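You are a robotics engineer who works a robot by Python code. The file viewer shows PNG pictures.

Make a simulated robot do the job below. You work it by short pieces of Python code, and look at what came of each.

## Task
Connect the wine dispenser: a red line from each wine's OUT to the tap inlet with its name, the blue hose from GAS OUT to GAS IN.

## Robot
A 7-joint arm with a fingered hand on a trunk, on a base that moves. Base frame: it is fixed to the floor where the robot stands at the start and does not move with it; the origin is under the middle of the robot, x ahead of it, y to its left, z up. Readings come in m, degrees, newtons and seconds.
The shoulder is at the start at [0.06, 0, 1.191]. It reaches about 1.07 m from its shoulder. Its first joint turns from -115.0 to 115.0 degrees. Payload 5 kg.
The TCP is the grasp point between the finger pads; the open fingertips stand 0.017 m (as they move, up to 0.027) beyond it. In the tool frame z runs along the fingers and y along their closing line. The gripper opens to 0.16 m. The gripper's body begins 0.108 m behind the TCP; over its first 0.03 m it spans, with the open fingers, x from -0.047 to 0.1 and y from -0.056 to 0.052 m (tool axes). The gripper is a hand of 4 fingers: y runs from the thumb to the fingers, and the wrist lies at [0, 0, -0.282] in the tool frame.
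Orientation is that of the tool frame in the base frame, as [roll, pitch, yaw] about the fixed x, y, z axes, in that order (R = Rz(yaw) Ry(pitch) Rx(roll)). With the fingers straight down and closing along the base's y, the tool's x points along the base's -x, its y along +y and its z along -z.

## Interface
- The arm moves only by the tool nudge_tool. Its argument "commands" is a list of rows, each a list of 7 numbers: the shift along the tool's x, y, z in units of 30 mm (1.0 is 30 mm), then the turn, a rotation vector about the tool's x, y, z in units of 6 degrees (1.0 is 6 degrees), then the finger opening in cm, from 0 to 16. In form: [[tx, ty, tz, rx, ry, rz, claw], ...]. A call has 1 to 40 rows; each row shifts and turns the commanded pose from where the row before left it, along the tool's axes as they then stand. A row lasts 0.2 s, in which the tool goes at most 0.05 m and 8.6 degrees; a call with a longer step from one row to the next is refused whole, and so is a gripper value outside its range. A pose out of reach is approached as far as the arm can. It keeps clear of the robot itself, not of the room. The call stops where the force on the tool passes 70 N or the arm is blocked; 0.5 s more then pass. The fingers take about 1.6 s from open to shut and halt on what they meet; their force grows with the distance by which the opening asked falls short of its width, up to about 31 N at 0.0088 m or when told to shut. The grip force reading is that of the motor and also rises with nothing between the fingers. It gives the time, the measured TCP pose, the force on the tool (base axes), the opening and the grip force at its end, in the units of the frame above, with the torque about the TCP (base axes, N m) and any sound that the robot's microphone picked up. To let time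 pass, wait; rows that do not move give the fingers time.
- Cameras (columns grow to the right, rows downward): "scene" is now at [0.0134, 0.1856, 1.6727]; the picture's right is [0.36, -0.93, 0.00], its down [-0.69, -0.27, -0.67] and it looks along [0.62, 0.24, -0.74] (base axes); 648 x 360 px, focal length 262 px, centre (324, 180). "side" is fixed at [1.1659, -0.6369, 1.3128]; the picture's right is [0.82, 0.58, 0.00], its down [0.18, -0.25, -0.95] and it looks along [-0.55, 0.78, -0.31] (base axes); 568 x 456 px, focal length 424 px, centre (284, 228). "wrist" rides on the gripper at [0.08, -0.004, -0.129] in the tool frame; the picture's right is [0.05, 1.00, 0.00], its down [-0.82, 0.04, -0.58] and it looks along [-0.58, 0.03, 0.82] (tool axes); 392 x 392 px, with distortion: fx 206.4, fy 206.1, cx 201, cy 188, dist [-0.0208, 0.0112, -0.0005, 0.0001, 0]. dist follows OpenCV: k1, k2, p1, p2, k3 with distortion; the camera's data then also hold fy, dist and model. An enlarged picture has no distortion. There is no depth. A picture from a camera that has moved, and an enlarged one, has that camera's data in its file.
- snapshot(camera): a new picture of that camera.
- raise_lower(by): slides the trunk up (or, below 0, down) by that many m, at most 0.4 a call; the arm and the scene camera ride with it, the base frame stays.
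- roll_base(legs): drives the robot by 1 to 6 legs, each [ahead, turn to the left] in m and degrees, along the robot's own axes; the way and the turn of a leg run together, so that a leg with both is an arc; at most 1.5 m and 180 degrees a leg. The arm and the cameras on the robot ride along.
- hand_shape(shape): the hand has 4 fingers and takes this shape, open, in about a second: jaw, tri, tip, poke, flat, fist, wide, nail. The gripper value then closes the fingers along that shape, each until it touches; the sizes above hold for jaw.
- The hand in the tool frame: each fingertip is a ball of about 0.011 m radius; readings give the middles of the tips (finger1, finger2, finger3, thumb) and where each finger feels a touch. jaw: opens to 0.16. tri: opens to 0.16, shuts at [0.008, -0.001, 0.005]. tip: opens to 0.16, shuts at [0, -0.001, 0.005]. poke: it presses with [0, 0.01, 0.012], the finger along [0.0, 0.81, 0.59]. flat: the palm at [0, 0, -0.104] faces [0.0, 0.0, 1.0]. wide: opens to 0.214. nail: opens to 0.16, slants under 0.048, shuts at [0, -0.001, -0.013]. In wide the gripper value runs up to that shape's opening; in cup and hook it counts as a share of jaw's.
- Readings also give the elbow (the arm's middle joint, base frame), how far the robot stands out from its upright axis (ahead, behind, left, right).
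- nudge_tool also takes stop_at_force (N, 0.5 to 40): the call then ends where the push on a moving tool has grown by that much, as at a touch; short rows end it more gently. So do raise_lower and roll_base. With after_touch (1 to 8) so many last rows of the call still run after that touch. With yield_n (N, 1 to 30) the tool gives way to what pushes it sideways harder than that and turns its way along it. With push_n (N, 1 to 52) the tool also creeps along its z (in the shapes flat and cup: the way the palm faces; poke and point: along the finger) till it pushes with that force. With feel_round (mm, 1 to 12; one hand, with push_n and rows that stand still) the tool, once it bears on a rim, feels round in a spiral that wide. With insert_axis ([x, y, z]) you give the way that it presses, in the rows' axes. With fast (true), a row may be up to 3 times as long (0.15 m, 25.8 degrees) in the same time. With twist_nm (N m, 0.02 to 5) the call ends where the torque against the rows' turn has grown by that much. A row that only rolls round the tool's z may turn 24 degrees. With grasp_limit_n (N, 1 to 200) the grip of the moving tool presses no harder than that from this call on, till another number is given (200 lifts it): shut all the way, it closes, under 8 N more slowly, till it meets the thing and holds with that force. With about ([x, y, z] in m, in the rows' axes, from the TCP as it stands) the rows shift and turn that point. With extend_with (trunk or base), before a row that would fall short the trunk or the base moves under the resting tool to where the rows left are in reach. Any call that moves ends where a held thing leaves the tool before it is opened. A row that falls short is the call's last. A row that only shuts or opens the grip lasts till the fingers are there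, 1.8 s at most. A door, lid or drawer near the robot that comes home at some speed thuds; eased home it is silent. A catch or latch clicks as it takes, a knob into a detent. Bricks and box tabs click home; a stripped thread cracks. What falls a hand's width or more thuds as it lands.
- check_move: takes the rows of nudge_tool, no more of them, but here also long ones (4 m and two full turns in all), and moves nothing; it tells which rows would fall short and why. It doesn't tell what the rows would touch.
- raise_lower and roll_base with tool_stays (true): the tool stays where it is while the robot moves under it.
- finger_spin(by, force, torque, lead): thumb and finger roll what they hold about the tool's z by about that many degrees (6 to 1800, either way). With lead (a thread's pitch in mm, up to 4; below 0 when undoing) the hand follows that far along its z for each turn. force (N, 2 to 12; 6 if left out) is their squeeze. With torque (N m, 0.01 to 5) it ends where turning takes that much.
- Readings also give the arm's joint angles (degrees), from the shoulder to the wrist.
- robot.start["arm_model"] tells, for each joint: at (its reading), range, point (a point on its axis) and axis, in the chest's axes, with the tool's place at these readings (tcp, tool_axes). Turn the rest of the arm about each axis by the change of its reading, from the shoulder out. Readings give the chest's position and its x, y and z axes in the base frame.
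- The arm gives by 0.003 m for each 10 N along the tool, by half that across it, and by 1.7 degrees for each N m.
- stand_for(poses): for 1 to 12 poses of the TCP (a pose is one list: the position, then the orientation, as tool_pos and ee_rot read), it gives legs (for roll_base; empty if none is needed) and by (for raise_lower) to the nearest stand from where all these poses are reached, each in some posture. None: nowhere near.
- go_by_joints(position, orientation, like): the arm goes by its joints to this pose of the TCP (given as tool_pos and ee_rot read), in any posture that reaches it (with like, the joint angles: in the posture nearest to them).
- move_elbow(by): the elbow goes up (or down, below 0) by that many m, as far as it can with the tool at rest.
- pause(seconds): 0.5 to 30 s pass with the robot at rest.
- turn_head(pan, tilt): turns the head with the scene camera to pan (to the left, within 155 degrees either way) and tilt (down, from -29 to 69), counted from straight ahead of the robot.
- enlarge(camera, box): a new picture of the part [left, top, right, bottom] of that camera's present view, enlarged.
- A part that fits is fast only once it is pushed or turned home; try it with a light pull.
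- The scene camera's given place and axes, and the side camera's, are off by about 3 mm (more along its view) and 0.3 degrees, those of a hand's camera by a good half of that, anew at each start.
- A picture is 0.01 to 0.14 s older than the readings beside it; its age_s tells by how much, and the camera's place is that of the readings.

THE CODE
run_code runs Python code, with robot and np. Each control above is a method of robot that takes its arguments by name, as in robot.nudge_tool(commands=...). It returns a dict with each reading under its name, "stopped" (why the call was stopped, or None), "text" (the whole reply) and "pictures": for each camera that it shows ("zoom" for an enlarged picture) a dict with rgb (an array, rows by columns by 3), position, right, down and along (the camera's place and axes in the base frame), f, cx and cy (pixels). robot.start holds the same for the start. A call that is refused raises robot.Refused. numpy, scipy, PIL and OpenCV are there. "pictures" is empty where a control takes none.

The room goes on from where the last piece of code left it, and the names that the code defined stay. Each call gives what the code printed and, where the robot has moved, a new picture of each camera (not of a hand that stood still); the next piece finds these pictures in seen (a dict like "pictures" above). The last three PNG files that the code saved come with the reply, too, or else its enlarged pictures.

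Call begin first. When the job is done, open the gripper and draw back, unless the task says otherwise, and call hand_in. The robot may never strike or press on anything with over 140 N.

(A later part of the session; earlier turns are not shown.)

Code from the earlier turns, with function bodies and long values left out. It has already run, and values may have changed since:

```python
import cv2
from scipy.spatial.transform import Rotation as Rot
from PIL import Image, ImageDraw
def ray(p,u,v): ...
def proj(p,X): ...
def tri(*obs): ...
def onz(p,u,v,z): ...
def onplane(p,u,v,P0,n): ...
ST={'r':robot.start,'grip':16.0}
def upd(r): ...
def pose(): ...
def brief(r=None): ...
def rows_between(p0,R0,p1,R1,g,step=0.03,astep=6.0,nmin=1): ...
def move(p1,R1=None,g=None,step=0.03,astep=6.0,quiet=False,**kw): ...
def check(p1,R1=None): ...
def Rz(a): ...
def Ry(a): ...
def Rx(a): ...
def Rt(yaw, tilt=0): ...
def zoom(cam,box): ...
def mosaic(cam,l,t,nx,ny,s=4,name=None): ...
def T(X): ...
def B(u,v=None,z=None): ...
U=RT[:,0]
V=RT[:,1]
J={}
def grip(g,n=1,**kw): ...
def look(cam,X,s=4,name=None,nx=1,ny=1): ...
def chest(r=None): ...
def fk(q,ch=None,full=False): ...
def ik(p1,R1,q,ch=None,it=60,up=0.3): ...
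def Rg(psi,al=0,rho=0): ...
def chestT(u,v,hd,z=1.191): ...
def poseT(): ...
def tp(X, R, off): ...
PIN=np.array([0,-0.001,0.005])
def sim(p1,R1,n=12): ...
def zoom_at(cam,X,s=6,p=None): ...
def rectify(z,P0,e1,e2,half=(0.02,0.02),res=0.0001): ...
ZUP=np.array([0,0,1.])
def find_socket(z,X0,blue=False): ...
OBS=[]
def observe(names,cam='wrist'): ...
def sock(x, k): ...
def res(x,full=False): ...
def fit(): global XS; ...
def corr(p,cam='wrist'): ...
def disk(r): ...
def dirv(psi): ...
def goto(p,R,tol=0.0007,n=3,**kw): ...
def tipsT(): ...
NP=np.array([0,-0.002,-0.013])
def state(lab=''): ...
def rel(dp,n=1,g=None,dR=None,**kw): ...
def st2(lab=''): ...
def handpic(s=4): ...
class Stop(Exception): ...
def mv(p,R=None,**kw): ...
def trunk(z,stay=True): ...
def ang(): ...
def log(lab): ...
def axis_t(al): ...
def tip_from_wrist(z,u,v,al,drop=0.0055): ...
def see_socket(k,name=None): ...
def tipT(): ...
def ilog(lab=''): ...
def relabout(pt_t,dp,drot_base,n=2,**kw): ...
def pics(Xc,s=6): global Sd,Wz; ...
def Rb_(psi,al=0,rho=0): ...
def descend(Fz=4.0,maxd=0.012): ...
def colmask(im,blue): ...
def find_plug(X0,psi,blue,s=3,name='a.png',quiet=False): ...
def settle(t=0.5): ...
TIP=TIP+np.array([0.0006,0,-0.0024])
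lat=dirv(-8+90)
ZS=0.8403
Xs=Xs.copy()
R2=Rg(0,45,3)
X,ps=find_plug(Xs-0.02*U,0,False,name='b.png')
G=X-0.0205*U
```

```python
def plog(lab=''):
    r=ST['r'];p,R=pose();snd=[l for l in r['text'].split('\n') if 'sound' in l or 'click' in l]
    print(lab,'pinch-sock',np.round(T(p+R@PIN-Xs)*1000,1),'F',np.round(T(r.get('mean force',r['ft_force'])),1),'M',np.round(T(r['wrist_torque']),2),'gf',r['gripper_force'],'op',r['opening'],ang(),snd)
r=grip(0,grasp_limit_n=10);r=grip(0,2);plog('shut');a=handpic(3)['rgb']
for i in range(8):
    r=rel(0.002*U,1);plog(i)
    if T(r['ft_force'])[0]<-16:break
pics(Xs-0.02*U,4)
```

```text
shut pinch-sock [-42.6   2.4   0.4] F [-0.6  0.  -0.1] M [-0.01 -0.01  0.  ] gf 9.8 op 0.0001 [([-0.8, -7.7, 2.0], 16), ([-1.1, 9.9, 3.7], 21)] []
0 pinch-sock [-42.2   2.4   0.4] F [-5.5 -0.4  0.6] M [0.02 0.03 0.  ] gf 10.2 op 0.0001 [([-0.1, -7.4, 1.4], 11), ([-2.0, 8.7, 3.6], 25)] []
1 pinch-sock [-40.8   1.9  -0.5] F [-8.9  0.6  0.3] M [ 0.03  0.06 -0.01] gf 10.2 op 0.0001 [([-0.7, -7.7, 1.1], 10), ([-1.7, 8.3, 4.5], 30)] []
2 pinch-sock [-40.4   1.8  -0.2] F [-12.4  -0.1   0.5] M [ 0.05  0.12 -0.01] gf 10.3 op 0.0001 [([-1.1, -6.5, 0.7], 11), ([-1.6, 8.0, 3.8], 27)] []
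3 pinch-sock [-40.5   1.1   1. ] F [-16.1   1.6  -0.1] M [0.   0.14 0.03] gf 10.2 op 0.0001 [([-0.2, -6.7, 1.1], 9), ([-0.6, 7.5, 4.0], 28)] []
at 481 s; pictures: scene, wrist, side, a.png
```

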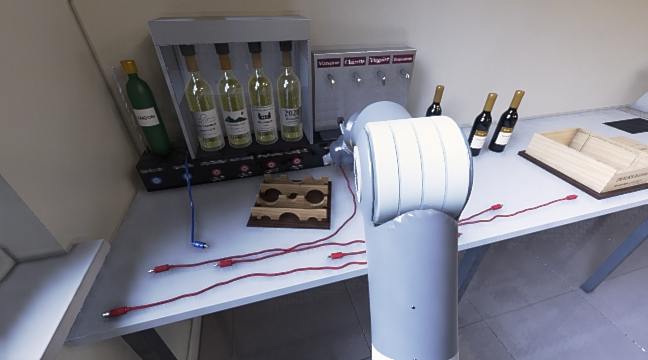

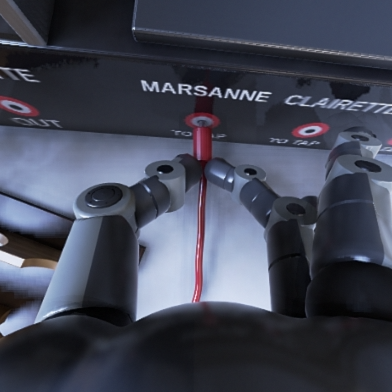

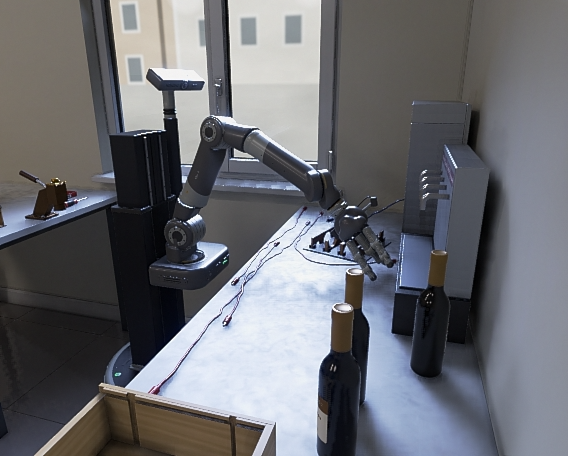

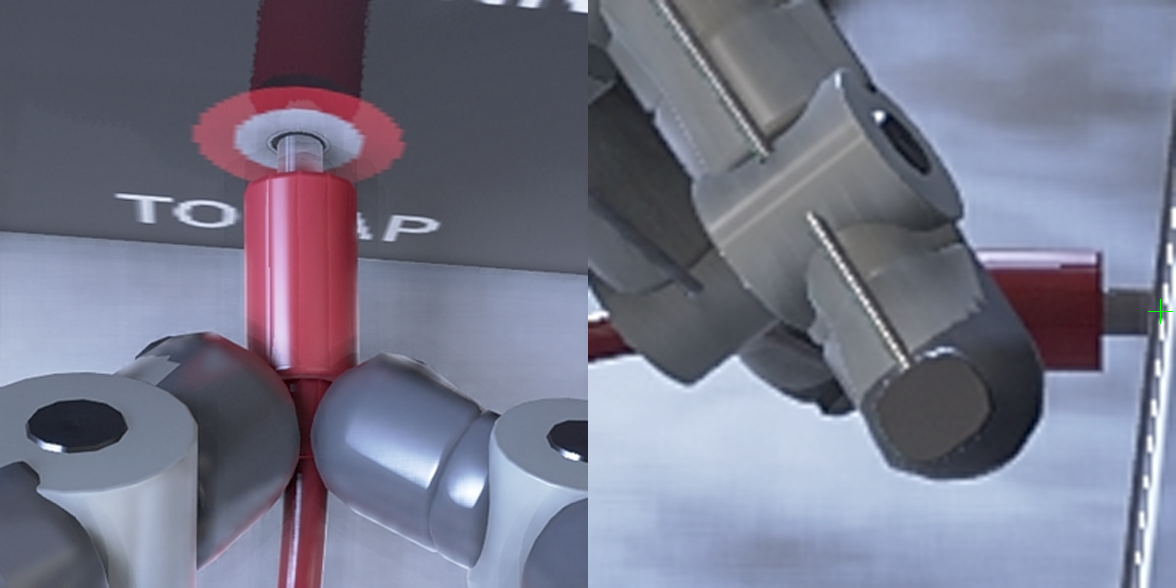

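```python
print(ST['r']['text'])
r=rel(np.array([0,0,0.002])-0.002*U,1,grasp_limit_n=200);r=settle();plog('level')
for i in range(6):
    r=rel(0.002*U,1);plog(i)
    if T(r['ft_force'])[0]<-26:break
print(r['text'])
pics(Xs-0.02*U,4)
```

```text
time_s: 480.5
tool_pos: [0.7372, 0.4578, 0.8449]
ee_rot: [176.0, -44.9, 21.8]
ft_force: [-15.8, -3.7, -0.1]
wrist_torque: [-0.04, 0.13, 0.03]
opening: 0.0001
gripper_force: 10.2
shape: tip
fingertips: [[0.03, 0.1022, 0.0021], [-0.0004, 0.0116, 0.0071], [-0.03, 0.0952, 0.0042], [0.0004, -0.0116, 0.0054]]
touch: [-, [-0.0006, 0.0049, 0.0082], -, [-0.0002, -0.0041, 0.0094]]
joint angles: [-2.8, 18.4, -19.0, 97.7, 28.2, 27.5, 41.0]
elbow: [0.1719, 0.3967, 1.1751]
joints allow a turn about the tool's z of: [160.0, -280.0]
trunk travel left (down, up): [-0.428, 0.562]
robot x, y, heading: [-0.0354, 0.3363, 18.5]
stands out: [0.814, 0.302, 0.345, 0.345]
chest position: [-0.0354, 0.3329, 0.818]
chest axes: [[0.9493, 0.3143, 0.0011], [-0.3143, 0.9493, -0.0001], [-0.0011, -0.0002, 1.0]]
head pan, tilt: [-15.0, 34.9]
level pinch-sock [-39.6   1.5   3.5] F [-10.8   0.5  -0.1] M [0.02 0.05 0.  ] gf 31.3 op 0.0001 [([-1.8, -5.7, 2.0], 25), ([-1.1, 8.2, 4.0], 27)] []
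0 pinch-sock [-39.1   1.8   3.3] F [-14.    0.7   0. ] M [-0.01  0.08  0.  ] gf 31.6 op 0.0001 [([-1.8, -5.3, 2.2], 28), ([-1.4, 7.9, 4.4], 30)] []
1 pinch-sock [-38.7   1.3   2.9] F [-16.8   2.   -0.5] M [0.02 0.1  0.04] gf 31.1 op 0.0001 [([-1.8, -5.5, 3.5], 36), ([-0.8, 8.4, 3.8], 25)] []
2 pinch-sock [-36.8   1.7   3.8] F [-20.4   1.6   0.4] M [0.04 0.15 0.  ] gf 30.7 op 0.0001 [([-1.4, -5.6, 2.8], 29), ([-0.9, 7.6, 3.7], 27)] []
3 pinch-sock [-33.9   3.4   4.2] F [-14.3   2.1   2. ] M [0.02 0.07 0.02] gf 21.6 op 0.0002 [([-2.5, -5.4, 2.8], 35), ([-0.9, 7.9, 3.8], 26)] []
4 pinch-sock [-33.3   3.5   4.4] F [-18.    2.7   2.3] M [0.03 0.11 0.02] gf 4.6 op 0.0015 [([0.1, -6.0, 3.6], 31), ([1.3, 6.9, 6.1], 42)] []
5 pinch-sock [-31.1   2.2   5.5] F [-21.6   2.4   3.1] M [0.02 0.09 0.02] gf 4.6 op 0.0022 [([0.3, -5.1, 3.8], 37), ([0.5, 7.2, 6.5], 42)] []
time_s: 485.0
tool_pos: [0.7457, 0.4619, 0.8494]
ee_rot: [176.0, -44.9, 21.9]
ft_force: [-21.2, -4.7, 3.1]
wrist_torque: [-0.01, 0.09, 0.02]
opening: 0.0022
gripper_force: 4.6
shape: tip
fingertips: [[0.0298, 0.1193, -0.0101], [0.0003, 0.0108, 0.0063], [-0.0295, 0.1155, -0.0081], [0.0, -0.0121, 0.0038]]
touch: [-, [0.0006, 0.0057, 0.0101], -, [0.0005, -0.0049, 0.0103]]
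joint angles: [-3.1, 19.5, -19.4, 95.8, 27.4, 28.5, 41.8]
elbow: [0.1801, 0.3987, 1.1711]
joints allow a turn about the tool's z of: [160.0, -280.0]
trunk travel left (down, up): [-0.428, 0.562]
robot x, y, heading: [-0.0354, 0.3363, 18.5]
stands out: [0.814, 0.302, 0.345, 0.345]
chest position: [-0.0359, 0.3328, 0.818]
chest axes: [[0.9493, 0.3143, 0.0018], [-0.3143, 0.9493, -0.0003], [-0.0018, -0.0003, 1.0]]
head pan, tilt: [-15.0, 34.9]
at 485 s; pictures: scene, wrist, side, a.png
```

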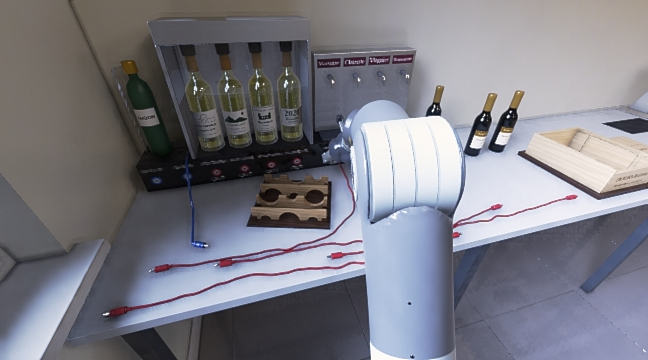

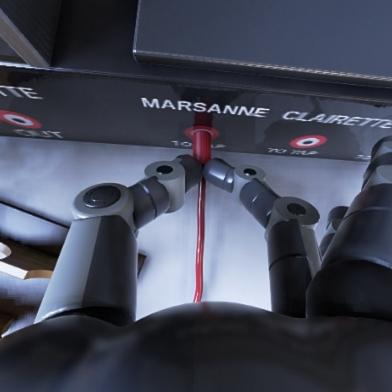

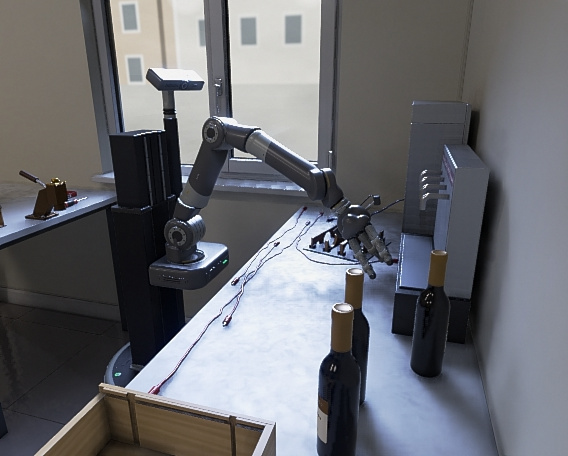

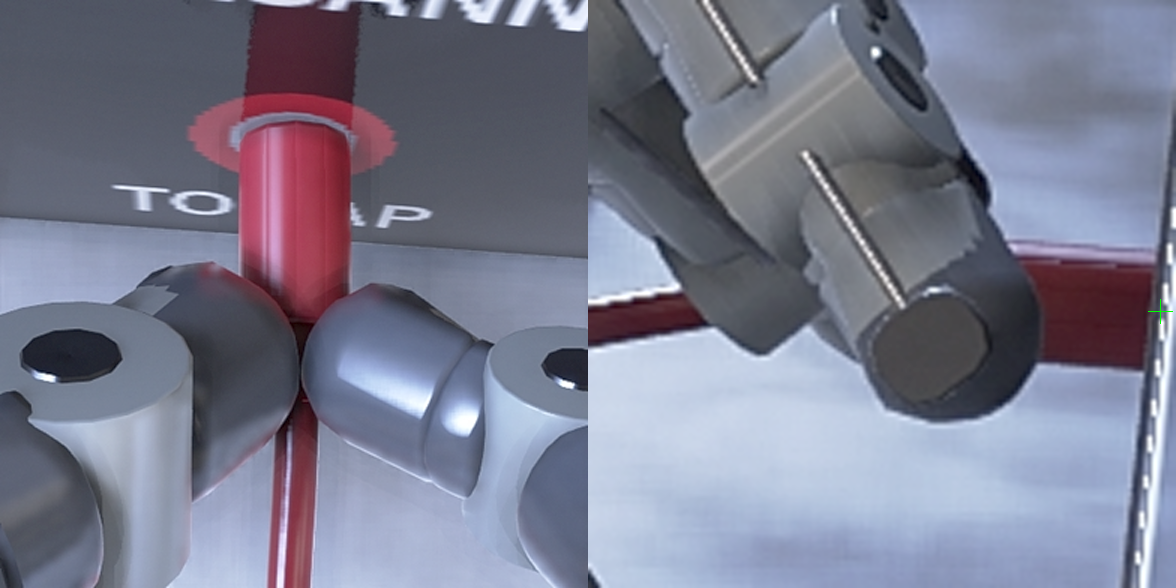

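```python
r=rel(-0.007*U,2);r=grip(2.6);r=settle();plog('open')
R2=Rg(-3,52,5)
r=goto(tp(Xs-0.021*U+0.0015*V,R2,PIN),R2,step=0.005,astep=3,n=1);settle()
pics(Xs-0.015*U,5);Image.open('a.png').save('b.png')
r=grip(0,grasp_limit_n=12);r=grip(0,2);plog('shut')
for i in range(4):
    r=rel(-0.0012*U,1);r=settle();plog(i)
    if T(r['mean force'])[0]>4:break
pics(Xs-0.015*U,5)
r=grip(2.6);plog('open')
```

```text
open pinch-sock [-33.9   2.4   4.5] F [ 0.2  0.1 -0. ] M [-0.01 -0.03 -0.01] gf 0.2 op 0.0264 ('no touch', None) []
goto err [-0.7  0.  -1.1] 0.42 [0.9, 18.3, -12.2, 101.6, 39.3, 12.2, 37.9] [0.1, -0.8, 0.2]
shut pinch-sock [-18.9   2.4  -1. ] F [ 0.7  0.7 -0.1] M [ 0.02 -0.05 -0.13] gf 11.9 op 0.0114 [([0.7, -9.3, -1.3], 9), ([-0.5, 9.9, 1.2], 7)] []
0 pinch-sock [-19.7   1.9  -1.6] F [5.  0.2 0.5] M [-0.   -0.07 -0.18] gf 12.1 op 0.0111 [([0.5, -7.9, -1.2], 9), ([0.3, 9.2, 1.4], 9)] []
open pinch-sock [-19.3   1.7  -1.8] F [-0.2  0.5  0.3] M [-0.02 -0.    0.01] gf 0.0 op 0.0259 ('no touch', None) []
at 496 s; pictures: scene, wrist, side, b.png, a.png
```

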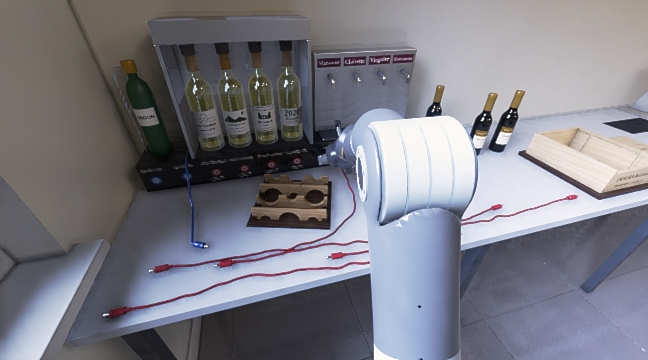

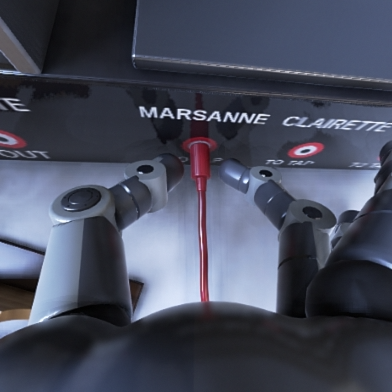

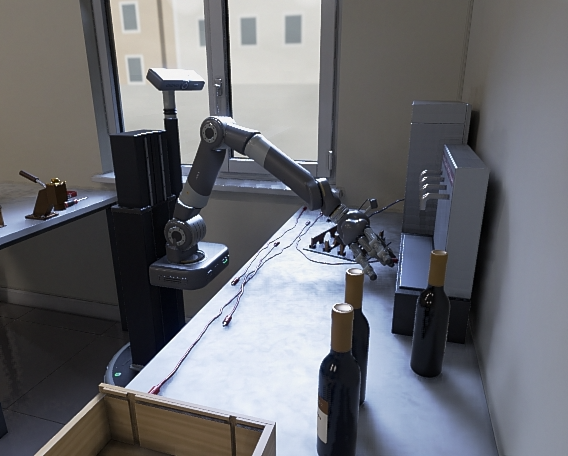

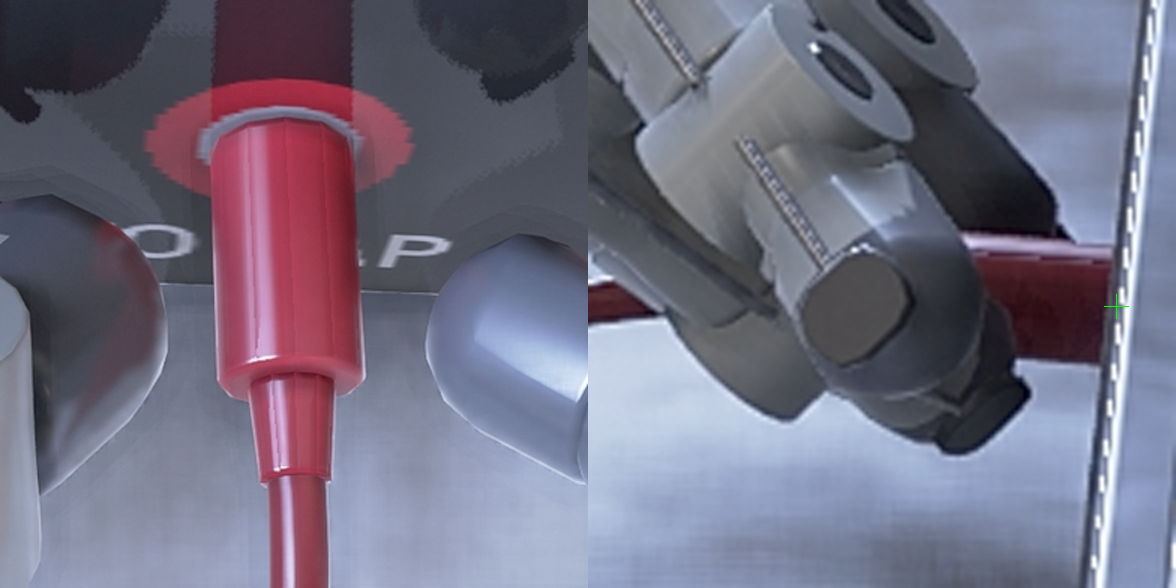

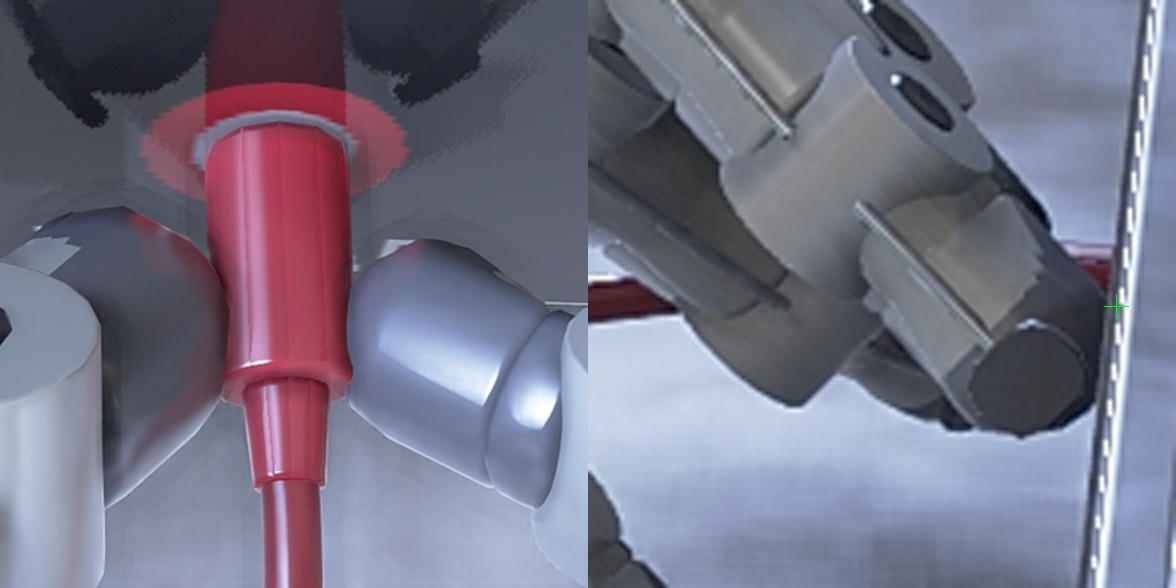

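```python
r=rel(np.array([0,0,0.03])-0.015*U,3)
mv(B(0.74,0.25,0.98),Rg(0,15),step=0.02)
r=upd(robot.hand_shape(shape='nail'));r=grip(2.6,grasp_limit_n=200)
trunk(1.08);brief()
if abs(ST['r']['joint angles'][2])>10:
    r=upd(robot.move_elbow(by=0.05));brief()
for a_ in [45,90,135,180]:
    mv(B(0.70,0.35,1.0),Rg(a_,0),astep=8);print(ST['r']['joint angles'])
mv(B(0.62,0.6,0.98),Rb_(40,5));print(ST['r']['joint angles'])
Rp=Rb_(90,13,1);t=tp(B(0.55,0.68,0.87),Rp,NP);sim(t,Rp);check(t,Rp)
r=upd(robot.turn_head(pan=20,tilt=50))
```

```text
{'stopped': None, 'tool_pos': [0.6217, 0.4738, 0.9783], 'ee_rot': [-179.9, -15.3, 18.7], 'ft_force': [0.2, -0.4, -0.2], 'wrist_torque': [-0.01, 0.0, -0.02], 'opening': 0.0259, 'gripper_force': 0.2, 'joint angles': [-15.9, 24.6, -30.1, 99.3, 7.1, 53.3, 52.2], 'elbow': [0.1939, 0.4445, 1.4172]}
{'stopped': None, 'tool_pos': [0.6216, 0.4736, 0.979], 'ee_rot': [-179.9, -15.3, 18.6], 'ft_force': [0.0, 0.1, -0.4], 'wrist_torque': [0.02, 0.02, 0.0], 'opening': 0.0259, 'gripper_force': 0.1, 'joint angles': [-2.5, 22.6, -13.0, 99.4, -2.6, 51.1, 60.5], 'elbow': [0.1972, 0.412, 1.4232]}
[-6.0, 24.2, -3.9, 91.4, -19.6, 76.2, 24.5]
[0.1, 24.3, 3.8, 91.5, -23.2, 75.9, -17.3]
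[6.0, 24.2, 11.8, 92.4, -26.6, 75.2, -59.7]
[12.1, 25.3, 19.4, 91.4, -30.6, 76.8, -103.0]
[-3.6, 24.0, 32.5, 99.4, -32.3, 64.8, -106.9]
sim [  -0.   37.   44.  110.  -34.   43. -137.] 0.0 0.0
every row is in reach
fingertips at the last pose, as now bent (base frame): [[0.192, 0.751, 0.866], [0.276, 0.81, 0.871], [0.17, 0.805, 0.883], [0.322, 0.826, 0.872]]
at 519 s; pictures: scene, wrist, side
```

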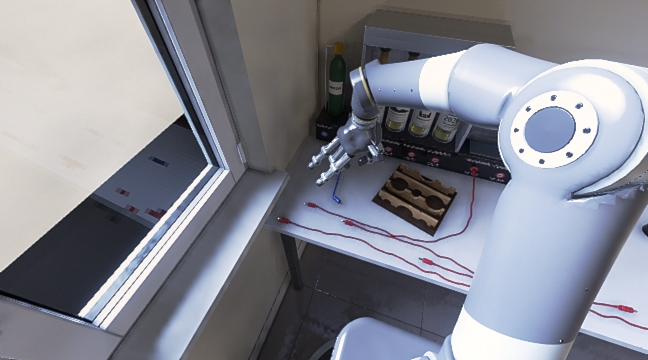

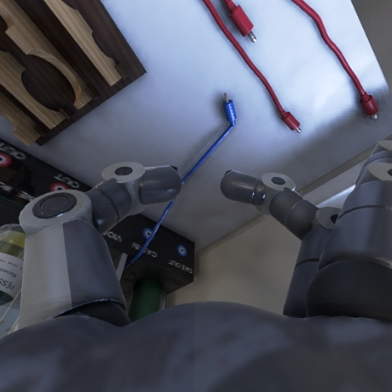

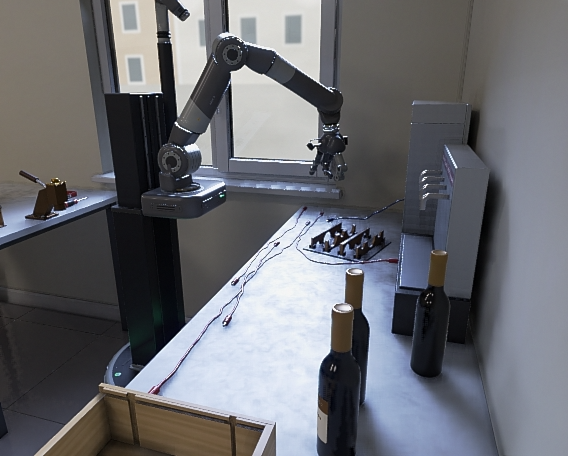

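```python
ts=[];rs=[]
for o in OBS:
    if o['cam']=='wrist':
        p,R=o['pose'];ts.append(R.T@(o['pos']-p));rs.append(R.T@o['Rc'])
ts=np.array(ts);print(ts.mean(0),ts.std(0));Rm=Rot.from_matrix(rs).mean();print(np.degrees((Rm.inv()*Rot.from_matrix(rs)).magnitude()).round(2))
CR=Rm.as_matrix();CT_=ts.mean(0)+CR@XS[6:9];CR=CR@Rot.from_rotvec(XS[9:12]).as_matrix()
def toolcam(z):
    q=dict(z);q['position']=CT_;q['right'],q['down'],q['along']=CR.T;return q
print(CT_,CR.T)
mv(t,Rp,step=0.02,astep=5);settle();brief()
X,ps=find_plug(B(0.55,0.695,0.8072),90,False)
```

```text
[ 0.0802 -0.0034 -0.1281] [0.0011 0.0013 0.0008]
[0.1  0.1  0.1  0.13 0.13 0.13 0.07 0.07 0.07 0.19 0.19 0.19 0.19 0.18 0.18 0.03 0.03 0.03 0.03]
[ 0.0794 -0.0025 -0.1289] [[ 0.0513  0.9986  0.0086]
 [-0.8107  0.0467 -0.5836]
 [-0.5832  0.023   0.812 ]]
{'stopped': None, 'tool_pos': [0.2972, 0.8188, 0.859], 'ee_rot': [179.0, 12.7, -71.7], 'ft_force': [-0.7, -0.1, 0.6], 'wrist_torque': [0.0, 0.04, 0.02], 'opening': 0.0259, 'gripper_force': 0.1, 'joint angles': [0.9, 36.4, 45.5, 110.7, -35.3, 43.2, -135.8], 'elbow': [0.2538, 0.4566, 1.3754]}
plug [0.5583 0.7209 0.8072] psi 92.5 w 14.2 len 35.6
at 522 s; pictures: scene, wrist, side, a.png
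```

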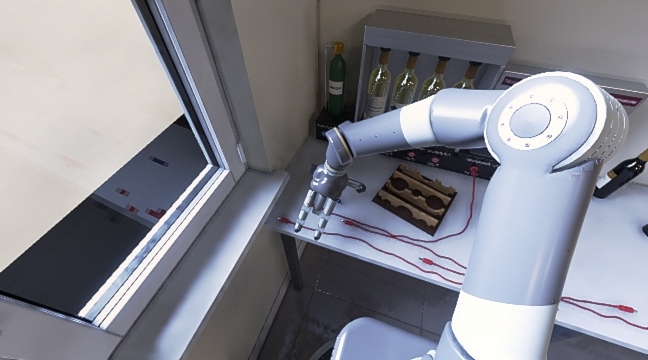

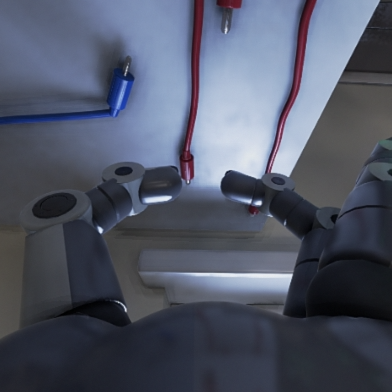

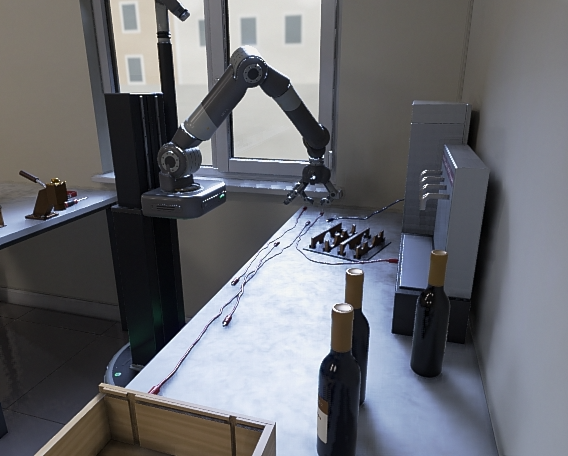

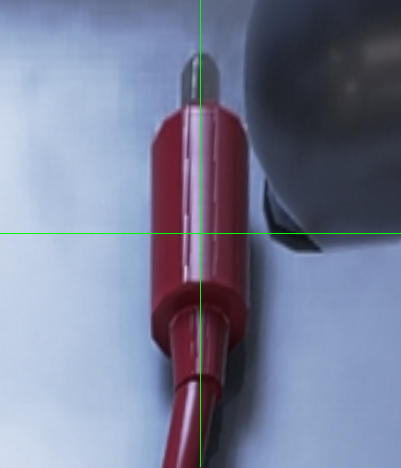

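```python
_corr_old=corr
def corr(z,cam='wrist'):
    if cam!='wrist':return _corr_old(z,cam)
    p,R=pose();q=dict(z);q['position']=p+R@CT_;q['right'],q['down'],q['along']=(R@CR).T;return q
NP=np.array([0,-0.002,-0.0128])
def line_up(X,ps,blue,al=13,back=0.0085,rho=0.8,RF=None,skew=0):
    RF=RF or Rb_
    for h in (0.834,0.8185):
        Rp=RF(ps+skew,al,rho);G=X-back*dirv(ps)
        mv(tp([G[0],G[1],h],Rp,NP),Rp,step=0.012,astep=4,g=2.5);settle()
        X,ps=find_plug(X,ps,blue)
    p,R=pose();G=X-back*dirv(ps);d=G-(p+R@NP);d[2]=0
    print('residual mm',np.round([d@dirv(ps)*1000,d@dirv(ps+90)*1000],1))
    if np.linalg.norm(d)>0.0007:rel(d,1)
    return X,ps
def descend(Fz=3.0,maxd=0.012):
    r=rel([0,0,-0.004],2)
    for i in range(int(maxd/0.001)):
        t=r.get('touch') or [None]*4
        if (t[1] or t[3]) and r['ft_force'][2]>Fz:break
        if r['ft_force'][2]>12:break
        r=rel([0,0,-0.001],1)
    state('down');return r
X,ps=line_up(X,ps,False)
descend(3.5)
Image.fromarray(handpic(3)['rgb']).save('b.png')
```

```text
plug [0.5571 0.7213 0.8072] psi 92.3 w 14.2 len 35.8
plug [0.557  0.723  0.8072] psi 92.4 w 14.5 len 37.4
residual mm [0.5 0.3]
down F [0.9, -0.1, 5.2] op 0.0252 gf 0.0 z [ 7.5 11.2 21.7 13.3] tips [-0.0007, 0.0226, -0.0119] [-0.0001, -0.0247, -0.0145] touch [[0.0318, 0.1155, -0.0066], [0.007, 0.0157, -0.0021], None, [0.0087, -0.016, -0.0009]]
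at 529 s; pictures: scene, wrist, side, a.png, b.png
```

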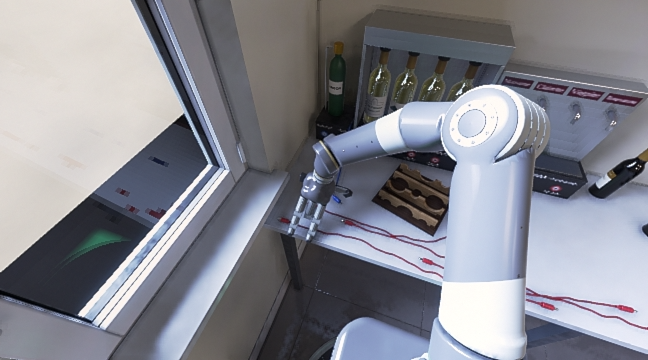

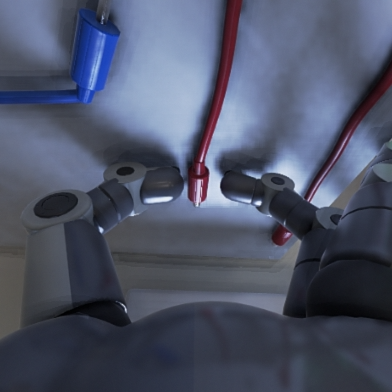

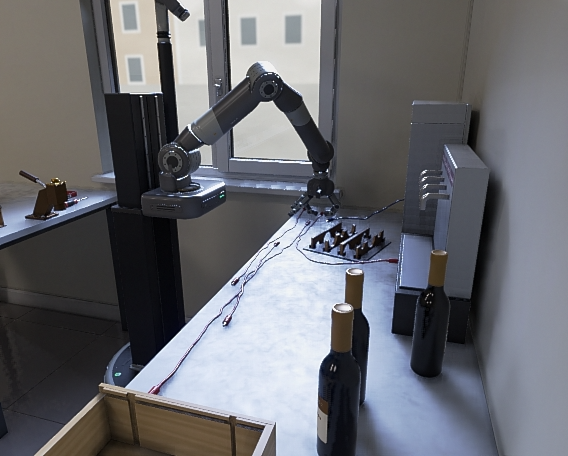

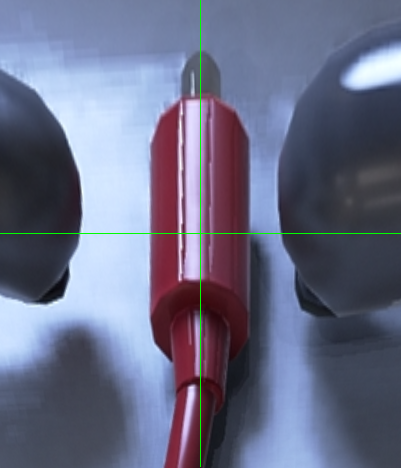

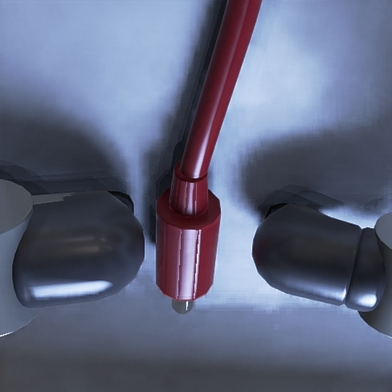

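```python
settle();X,ps=find_plug(X,ps,False);p,R=pose();d=(p+R@NP)-X;print('pinch rel plug centre (along,left,up)',np.round([d@dirv(ps)*1000,d@dirv(ps+90)*1000,d[2]*1000],1))
def close_lift():
    r=grip(0,grasp_limit_n=5)
    for i in range(4):
        if r['gripper_force']>3 and r['opening']<0.011:break
        r=grip(0,2)
    log('shut');ims=[handpic()['rgb']]
    r=rel([0,0,0.03],4);log('lift')
    r=grip(0,3,grasp_limit_n=200);log('full');ims.append(handpic()['rgb'])
    r=settle(1.5);log('wait');ims.append(handpic()['rgb'])
    Image.fromarray(np.clip((np.hstack(ims)/255.)**0.7*255,0,255).astype('u1')).save('b.png')
def handpic(s=4,v=178):
    return zoom('wrist',[201-196/s,v-196/s,201+196/s,v+196/s])
if -0.0105<d@dirv(ps)<-0.006:close_lift()
```

```text
plug [0.5573 0.7219 0.8072] psi 91.9 w 14.2 len 37.6
pinch rel plug centre (along,left,up) [-7.2 -0.3  4.7]
shut t 530.9 op 0.0101 gf 5.0 F [-2.6, -1.6, 4.8] [11.1 12.4] [([1.7, -9.0, 3.0], 21), ([3.8, 9.8, 5.8], 35)]
lift t 532.2 op 0.0089 gf 2.7 F [0.0, 0.1, 1.1] [38.8 41.5] [([1.3, -9.2, 1.6], 13), ([0.0, 11.3, 3.2], 16)]
full t 533.2 op 0.0077 gf 13.9 F [0.1, 0.7, -0.5] [39.9 40.7] [([1.4, -8.1, 2.5], 19), ([-0.1, 9.0, 2.5], 16)]
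wait t 534.7 op 0.0077 gf 14.4 F [0.7, -0.2, 0.0] [39.9 40.7] [([1.7, -7.1, 2.5], 23), ([0.4, 9.5, 2.2], 13)]
at 535 s; pictures: scene, wrist, side, a.png, b.png
```

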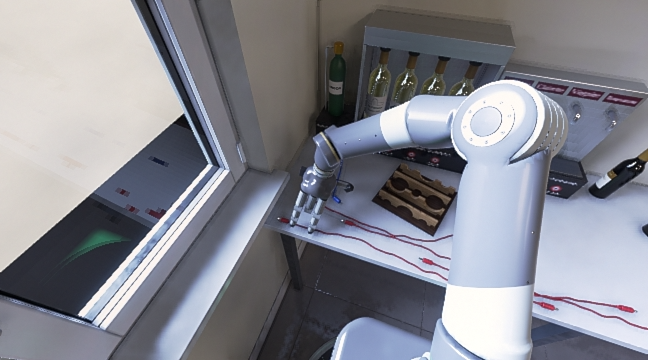

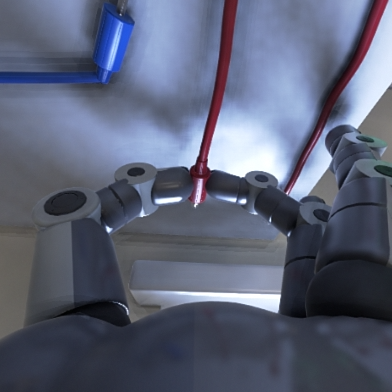

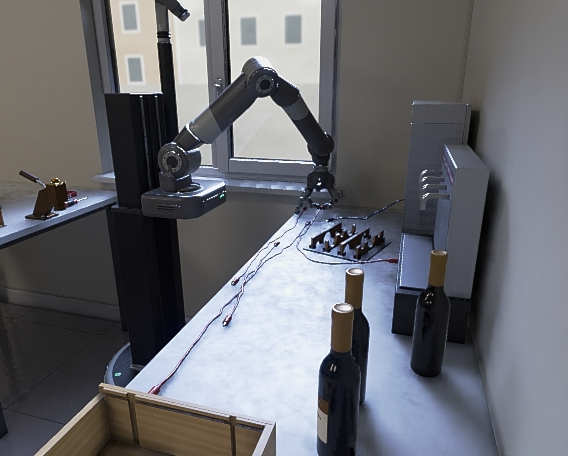

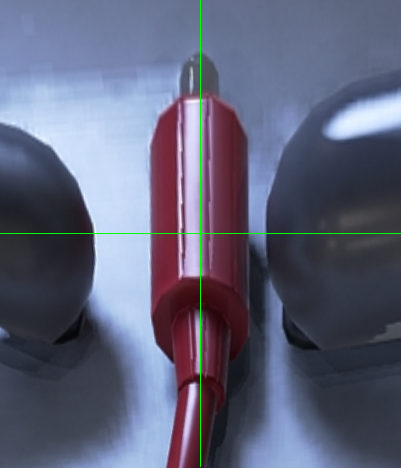

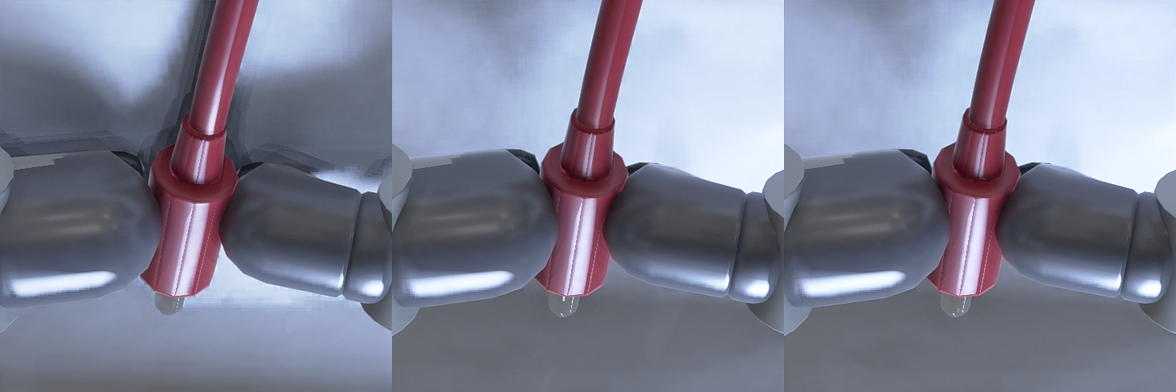

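```python
def ax_b(al):return np.array([-np.cos(np.radians(al)),0,np.sin(np.radians(al))])
def inhand(z,rear,tip,al0=13,drop=0.0047,L=0.039,sgn=-1):
    c=toolcam(z);o,d1=ray(c,*rear);_,d2=ray(c,*tip);best=None
    for al in np.arange(al0-20,al0+20,0.25):
        a=np.array([sgn*np.cos(np.radians(al)),0,np.sin(np.radians(al))]);n=np.array([-sgn*a[2],0,abs(a[0])]);P0=NP+drop*n
        A=o+d1*((P0-o)@n)/(d1@n);Bt=o+d2*((P0-o)@n)/(d2@n);e=abs(np.linalg.norm(Bt-A)-L)
        if best is None or e<best[0]:best=(e,al,A,Bt,a,P0)
    e,al,A,Bt,a,P0=best
    print('al_eff',al,'skew',round(np.degrees(np.arcsin((Bt-A)[1]/L)),1),'tip',Bt,'tip ahead of pinch',round((Bt-P0)@a*1000,1),'fit',round(e*1000,2));return Bt,al
z=handpic();TIP,al=inhand(z,(976-784,168),(956-784,311))
mv(B(0.61,0.64,0.94),Rb_(55,13,5),step=0.02,astep=4)
Ri=Rb_(8,14,10);Xs=B(J['MO'])
mv(tp(Xs-0.06*U+[0,0,0.09],Ri,TIP),Ri,step=0.02,astep=4);print(ST['r']['joint angles'])
mv(tp(Xs-0.02*U+[0,0,0.025],Ri,TIP),Ri,step=0.012);settle();log('there');brief()
Wz=look('wrist',Xs-0.01*U+[0,0,0.012],3,'a.png');Sd=look('side',Xs-0.03*U+[0,0,0.08],6,'b.png');Sc=look('scene',Xs-0.1*U,3,'c.png')
```

```text
al_eff 10.75 skew -3.4 tip [-0.0306 -0.0028 -0.0022] tip ahead of pinch 32.1 fit 0.03
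[4.3, 39.1, 25.3, 85.4, -23.7, 50.5, -90.3]
there t 542.5 op 0.0057 gf 14.2 F [0.0, 1.1, -0.1] [67.9 63.6] [([2.0, -7.5, 2.5], 23), ([0.7, 9.2, 3.1], 19)]
{'stopped': None, 'tool_pos': [0.6291, 0.7619, 0.8539], 'ee_rot': [169.7, 13.9, -155.8], 'ft_force': [0.0, 1.1, -0.1], 'wrist_torque': [-0.03, 0.01, 0.01], 'opening': 0.0057, 'gripper_force': 14.2, 'joint angles': [1.8, 49.7, 23.1, 76.8, -25.4, 48.3, -90.0], 'elbow': [0.3229, 0.4577, 1.3015]}
at 542 s; pictures: scene, wrist, side, a.png, b.png, c.png
```

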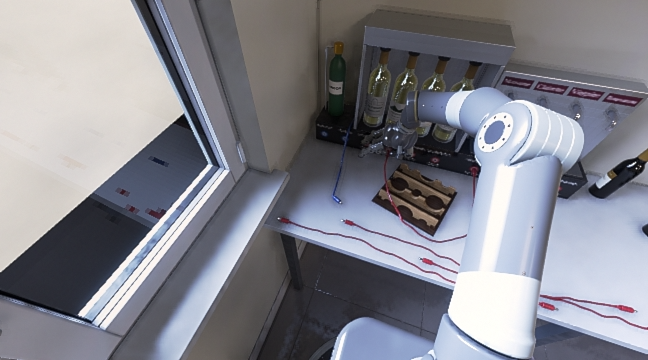

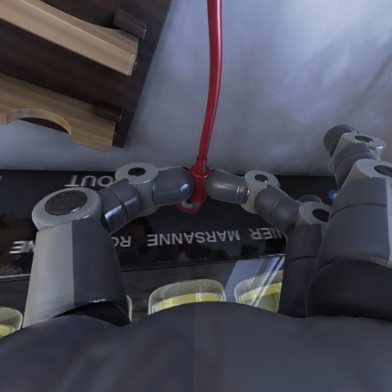

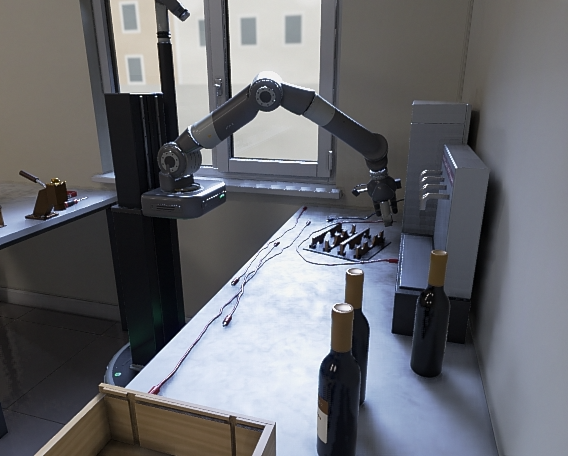

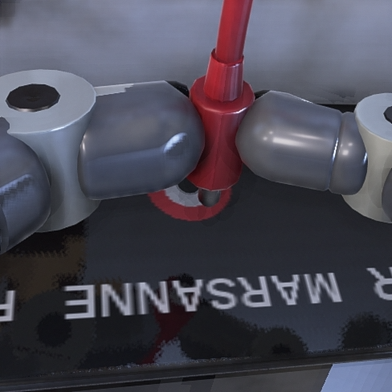

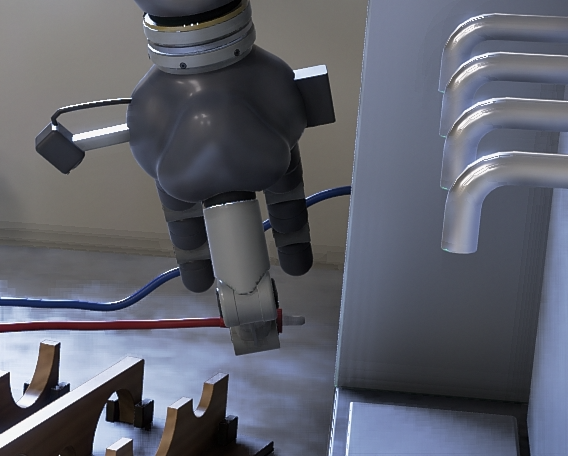

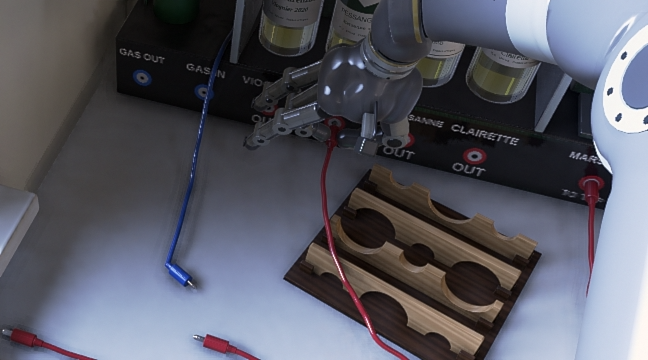

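```python
SOFF=B(0.006,0.008,0.0)
def ring_fit(z,X0,blue,R0=0.0137):
    rs=0.0001;h=0.026
    im,_=rectify(z,X0,-V,-ZUP,(h,h),rs);f=cv2.GaussianBlur(im,(0,0),2).astype(float)
    sc=(f[...,2]-f[...,0]) if blue else (f[...,0]-f[...,1])
    thr=0.55*np.percentile(sc[40:260,80:440],97)
    m=sc>thr;pts=[]
    for an in np.radians(np.arange(-10,191,2)):
        rr=np.arange(215,70,-1);xs=(260+rr*np.cos(an)).astype(int);ys=(260-rr*np.sin(an)).astype(int);v=m[ys,xs]
        for i in range(3,len(v)-12):
            if not v[i-3:i].any() and v[i:i+12].all():pts.append((xs[i],ys[i]));break
    pts=np.array(pts,float)
    if len(pts)<15:return None,im
    gx,gy=np.meshgrid(np.arange(190,331),np.arange(190,331))
    d=np.abs(np.hypot(gx[...,None]-pts[:,0],gy[...,None]-pts[:,1])-R0/rs);s=np.exp(-(d/4)**2).sum(-1)
    j=np.unravel_index(s.argmax(),s.shape);cx,cy=gx[j],gy[j]
    im=im.copy();cv2.circle(im,(int(cx),int(cy)),int(R0/rs),(0,255,0),1);cv2.drawMarker(im,(int(cx),int(cy)),(0,255,0),cv2.MARKER_CROSS,30,1)
    print('ring inliers',int((d[j]<6).sum()),'of',len(pts))
    return X0+(cx*rs-h)*(-V)+(cy*rs-h)*(-ZUP),im
def view(k,fit=True,name='a.png'):
    global Xw
    p,R=pose();tip=p+R@TIP
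    z=corr(zoom_at('wrist',Xs,4));Xw,im=ring_fit(z,Xs,k[0]=='G');im=im.copy()
    q=(int(260-(tip-Xs)@V/0.0001),int(260-(tip-Xs)[2]/0.0001));cv2.drawMarker(im,q,(255,255,0),cv2.MARKER_TILTED_CROSS,24,1)
    tq=onplane(z,*proj(z,tip),Xs,U);q=(int(260-(tq-Xs)@V/0.0001),int(260-(tq-Xs)[2]/0.0001));cv2.circle(im,q,5,(0,255,255),1)
    if Xw is not None:print('tip - ring (wrist) mm',np.round(T(tip-Xw)*1000,1),'ring - J',np.round(T(Xw-Xs)*1000,1))
    Xc=B(J[k])+SOFF;s=zoom_at('side',Xc,6)
    b,_=rectify(s,Xc-0.016*U,U,-ZUP,(0.026,0.026),0.0001);b=b.copy()
    cv2.drawMarker(b,(420,260),(0,255,0),cv2.MARKER_CROSS,30,1)
    for i in range(-5,6):cv2.line(b,(440,260+20*i),(448+(6 if i==0 else 0),260+20*i),(255,255,0),1)
    for i in range(0,14,2):cv2.line(b,(420-10*i,505),(420-10*i,520-0),(255,255,0),1)
    hp=cv2.resize(handpic(5,185)['rgb'],(521,521),interpolation=cv2.INTER_CUBIC)
    Image.fromarray(np.clip((np.hstack([im,b,hp])/255.)**0.7*255,0,255).astype('u1')).save(name)
mv(tp(Xs-0.012*U,Ri,TIP),Ri,step=0.008);settle();ilog()
view('MO')
```

```text
tip-sock [-12.8   0.3  -0.9] F [-0.2  0.   0.1] M [-0.01  0.01 -0.04] gf 13.9 op 0.0057 sp [0.0943, 0.0052] [([1.4, -7.0, 2.4], 22), ([-0.7, 8.6, 3.1], 20)]
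ring inliers 93 of 101
tip - ring (wrist) mm [-12.8  -0.   -1.5] ring - J [-0.   0.3  0.6]
at 544 s; pictures: scene, wrist, side, a.png
```

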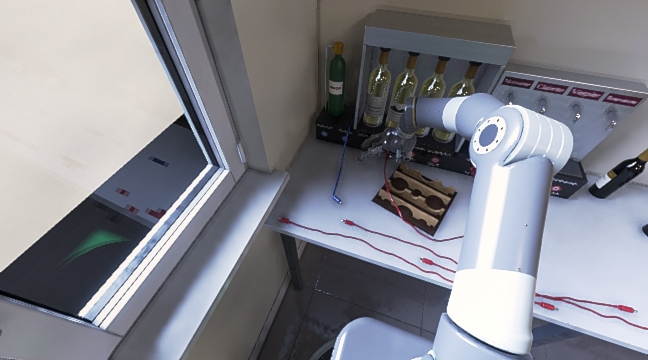

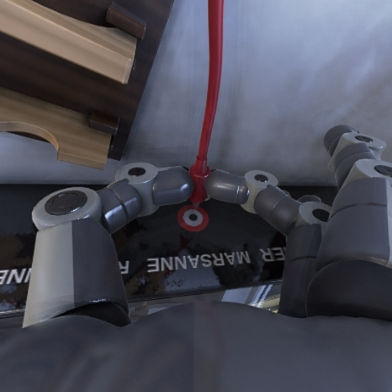

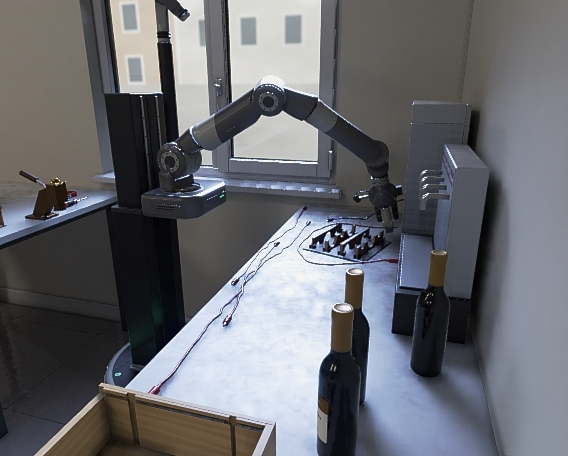

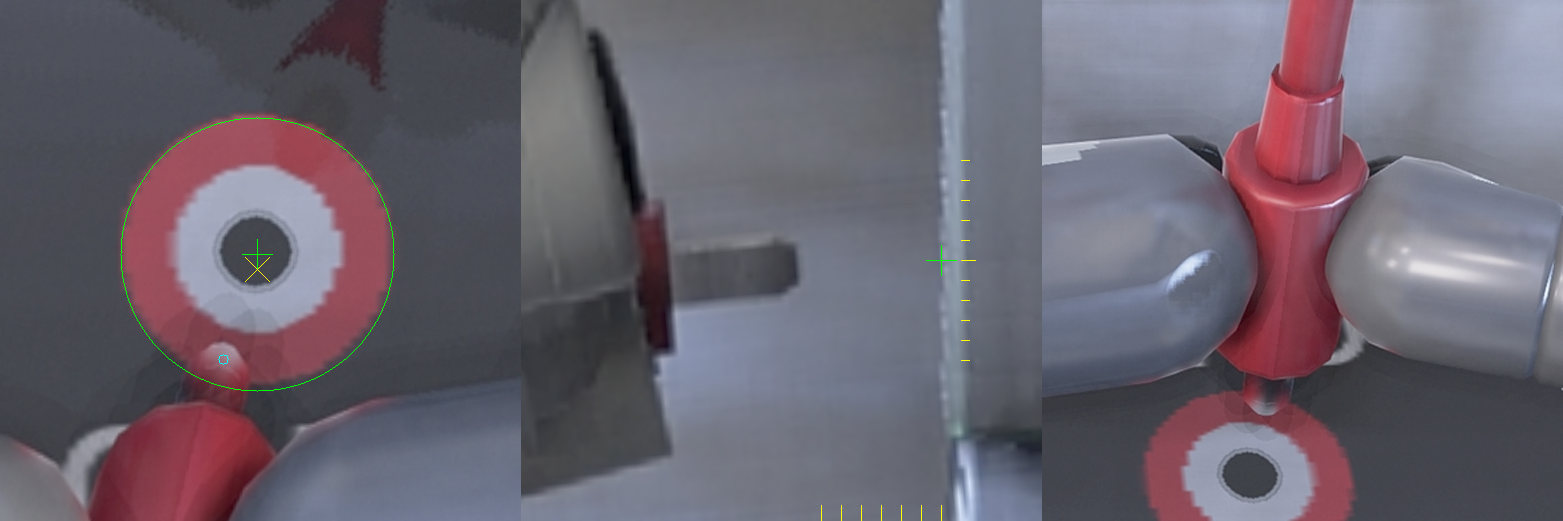

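```python
r=rel(0.011*U+[0,0,0.0004],3);settle();ilog()
view('MO')
```

```text
tip-sock [-2.   0.4  0.2] F [-0.4  0.2 -0.4] M [0.   0.01 0.  ] gf 14.2 op 0.0057 sp [0.0943, 0.0052] [([1.2, -7.4, 2.1], 18), ([0.6, 9.8, 4.1], 23)]
ring inliers 81 of 101
tip - ring (wrist) mm [-2.   0.5 -1.8] ring - J [-0.  -0.1  2. ]
at 546 s; pictures: scene, wrist, side, a.png
```

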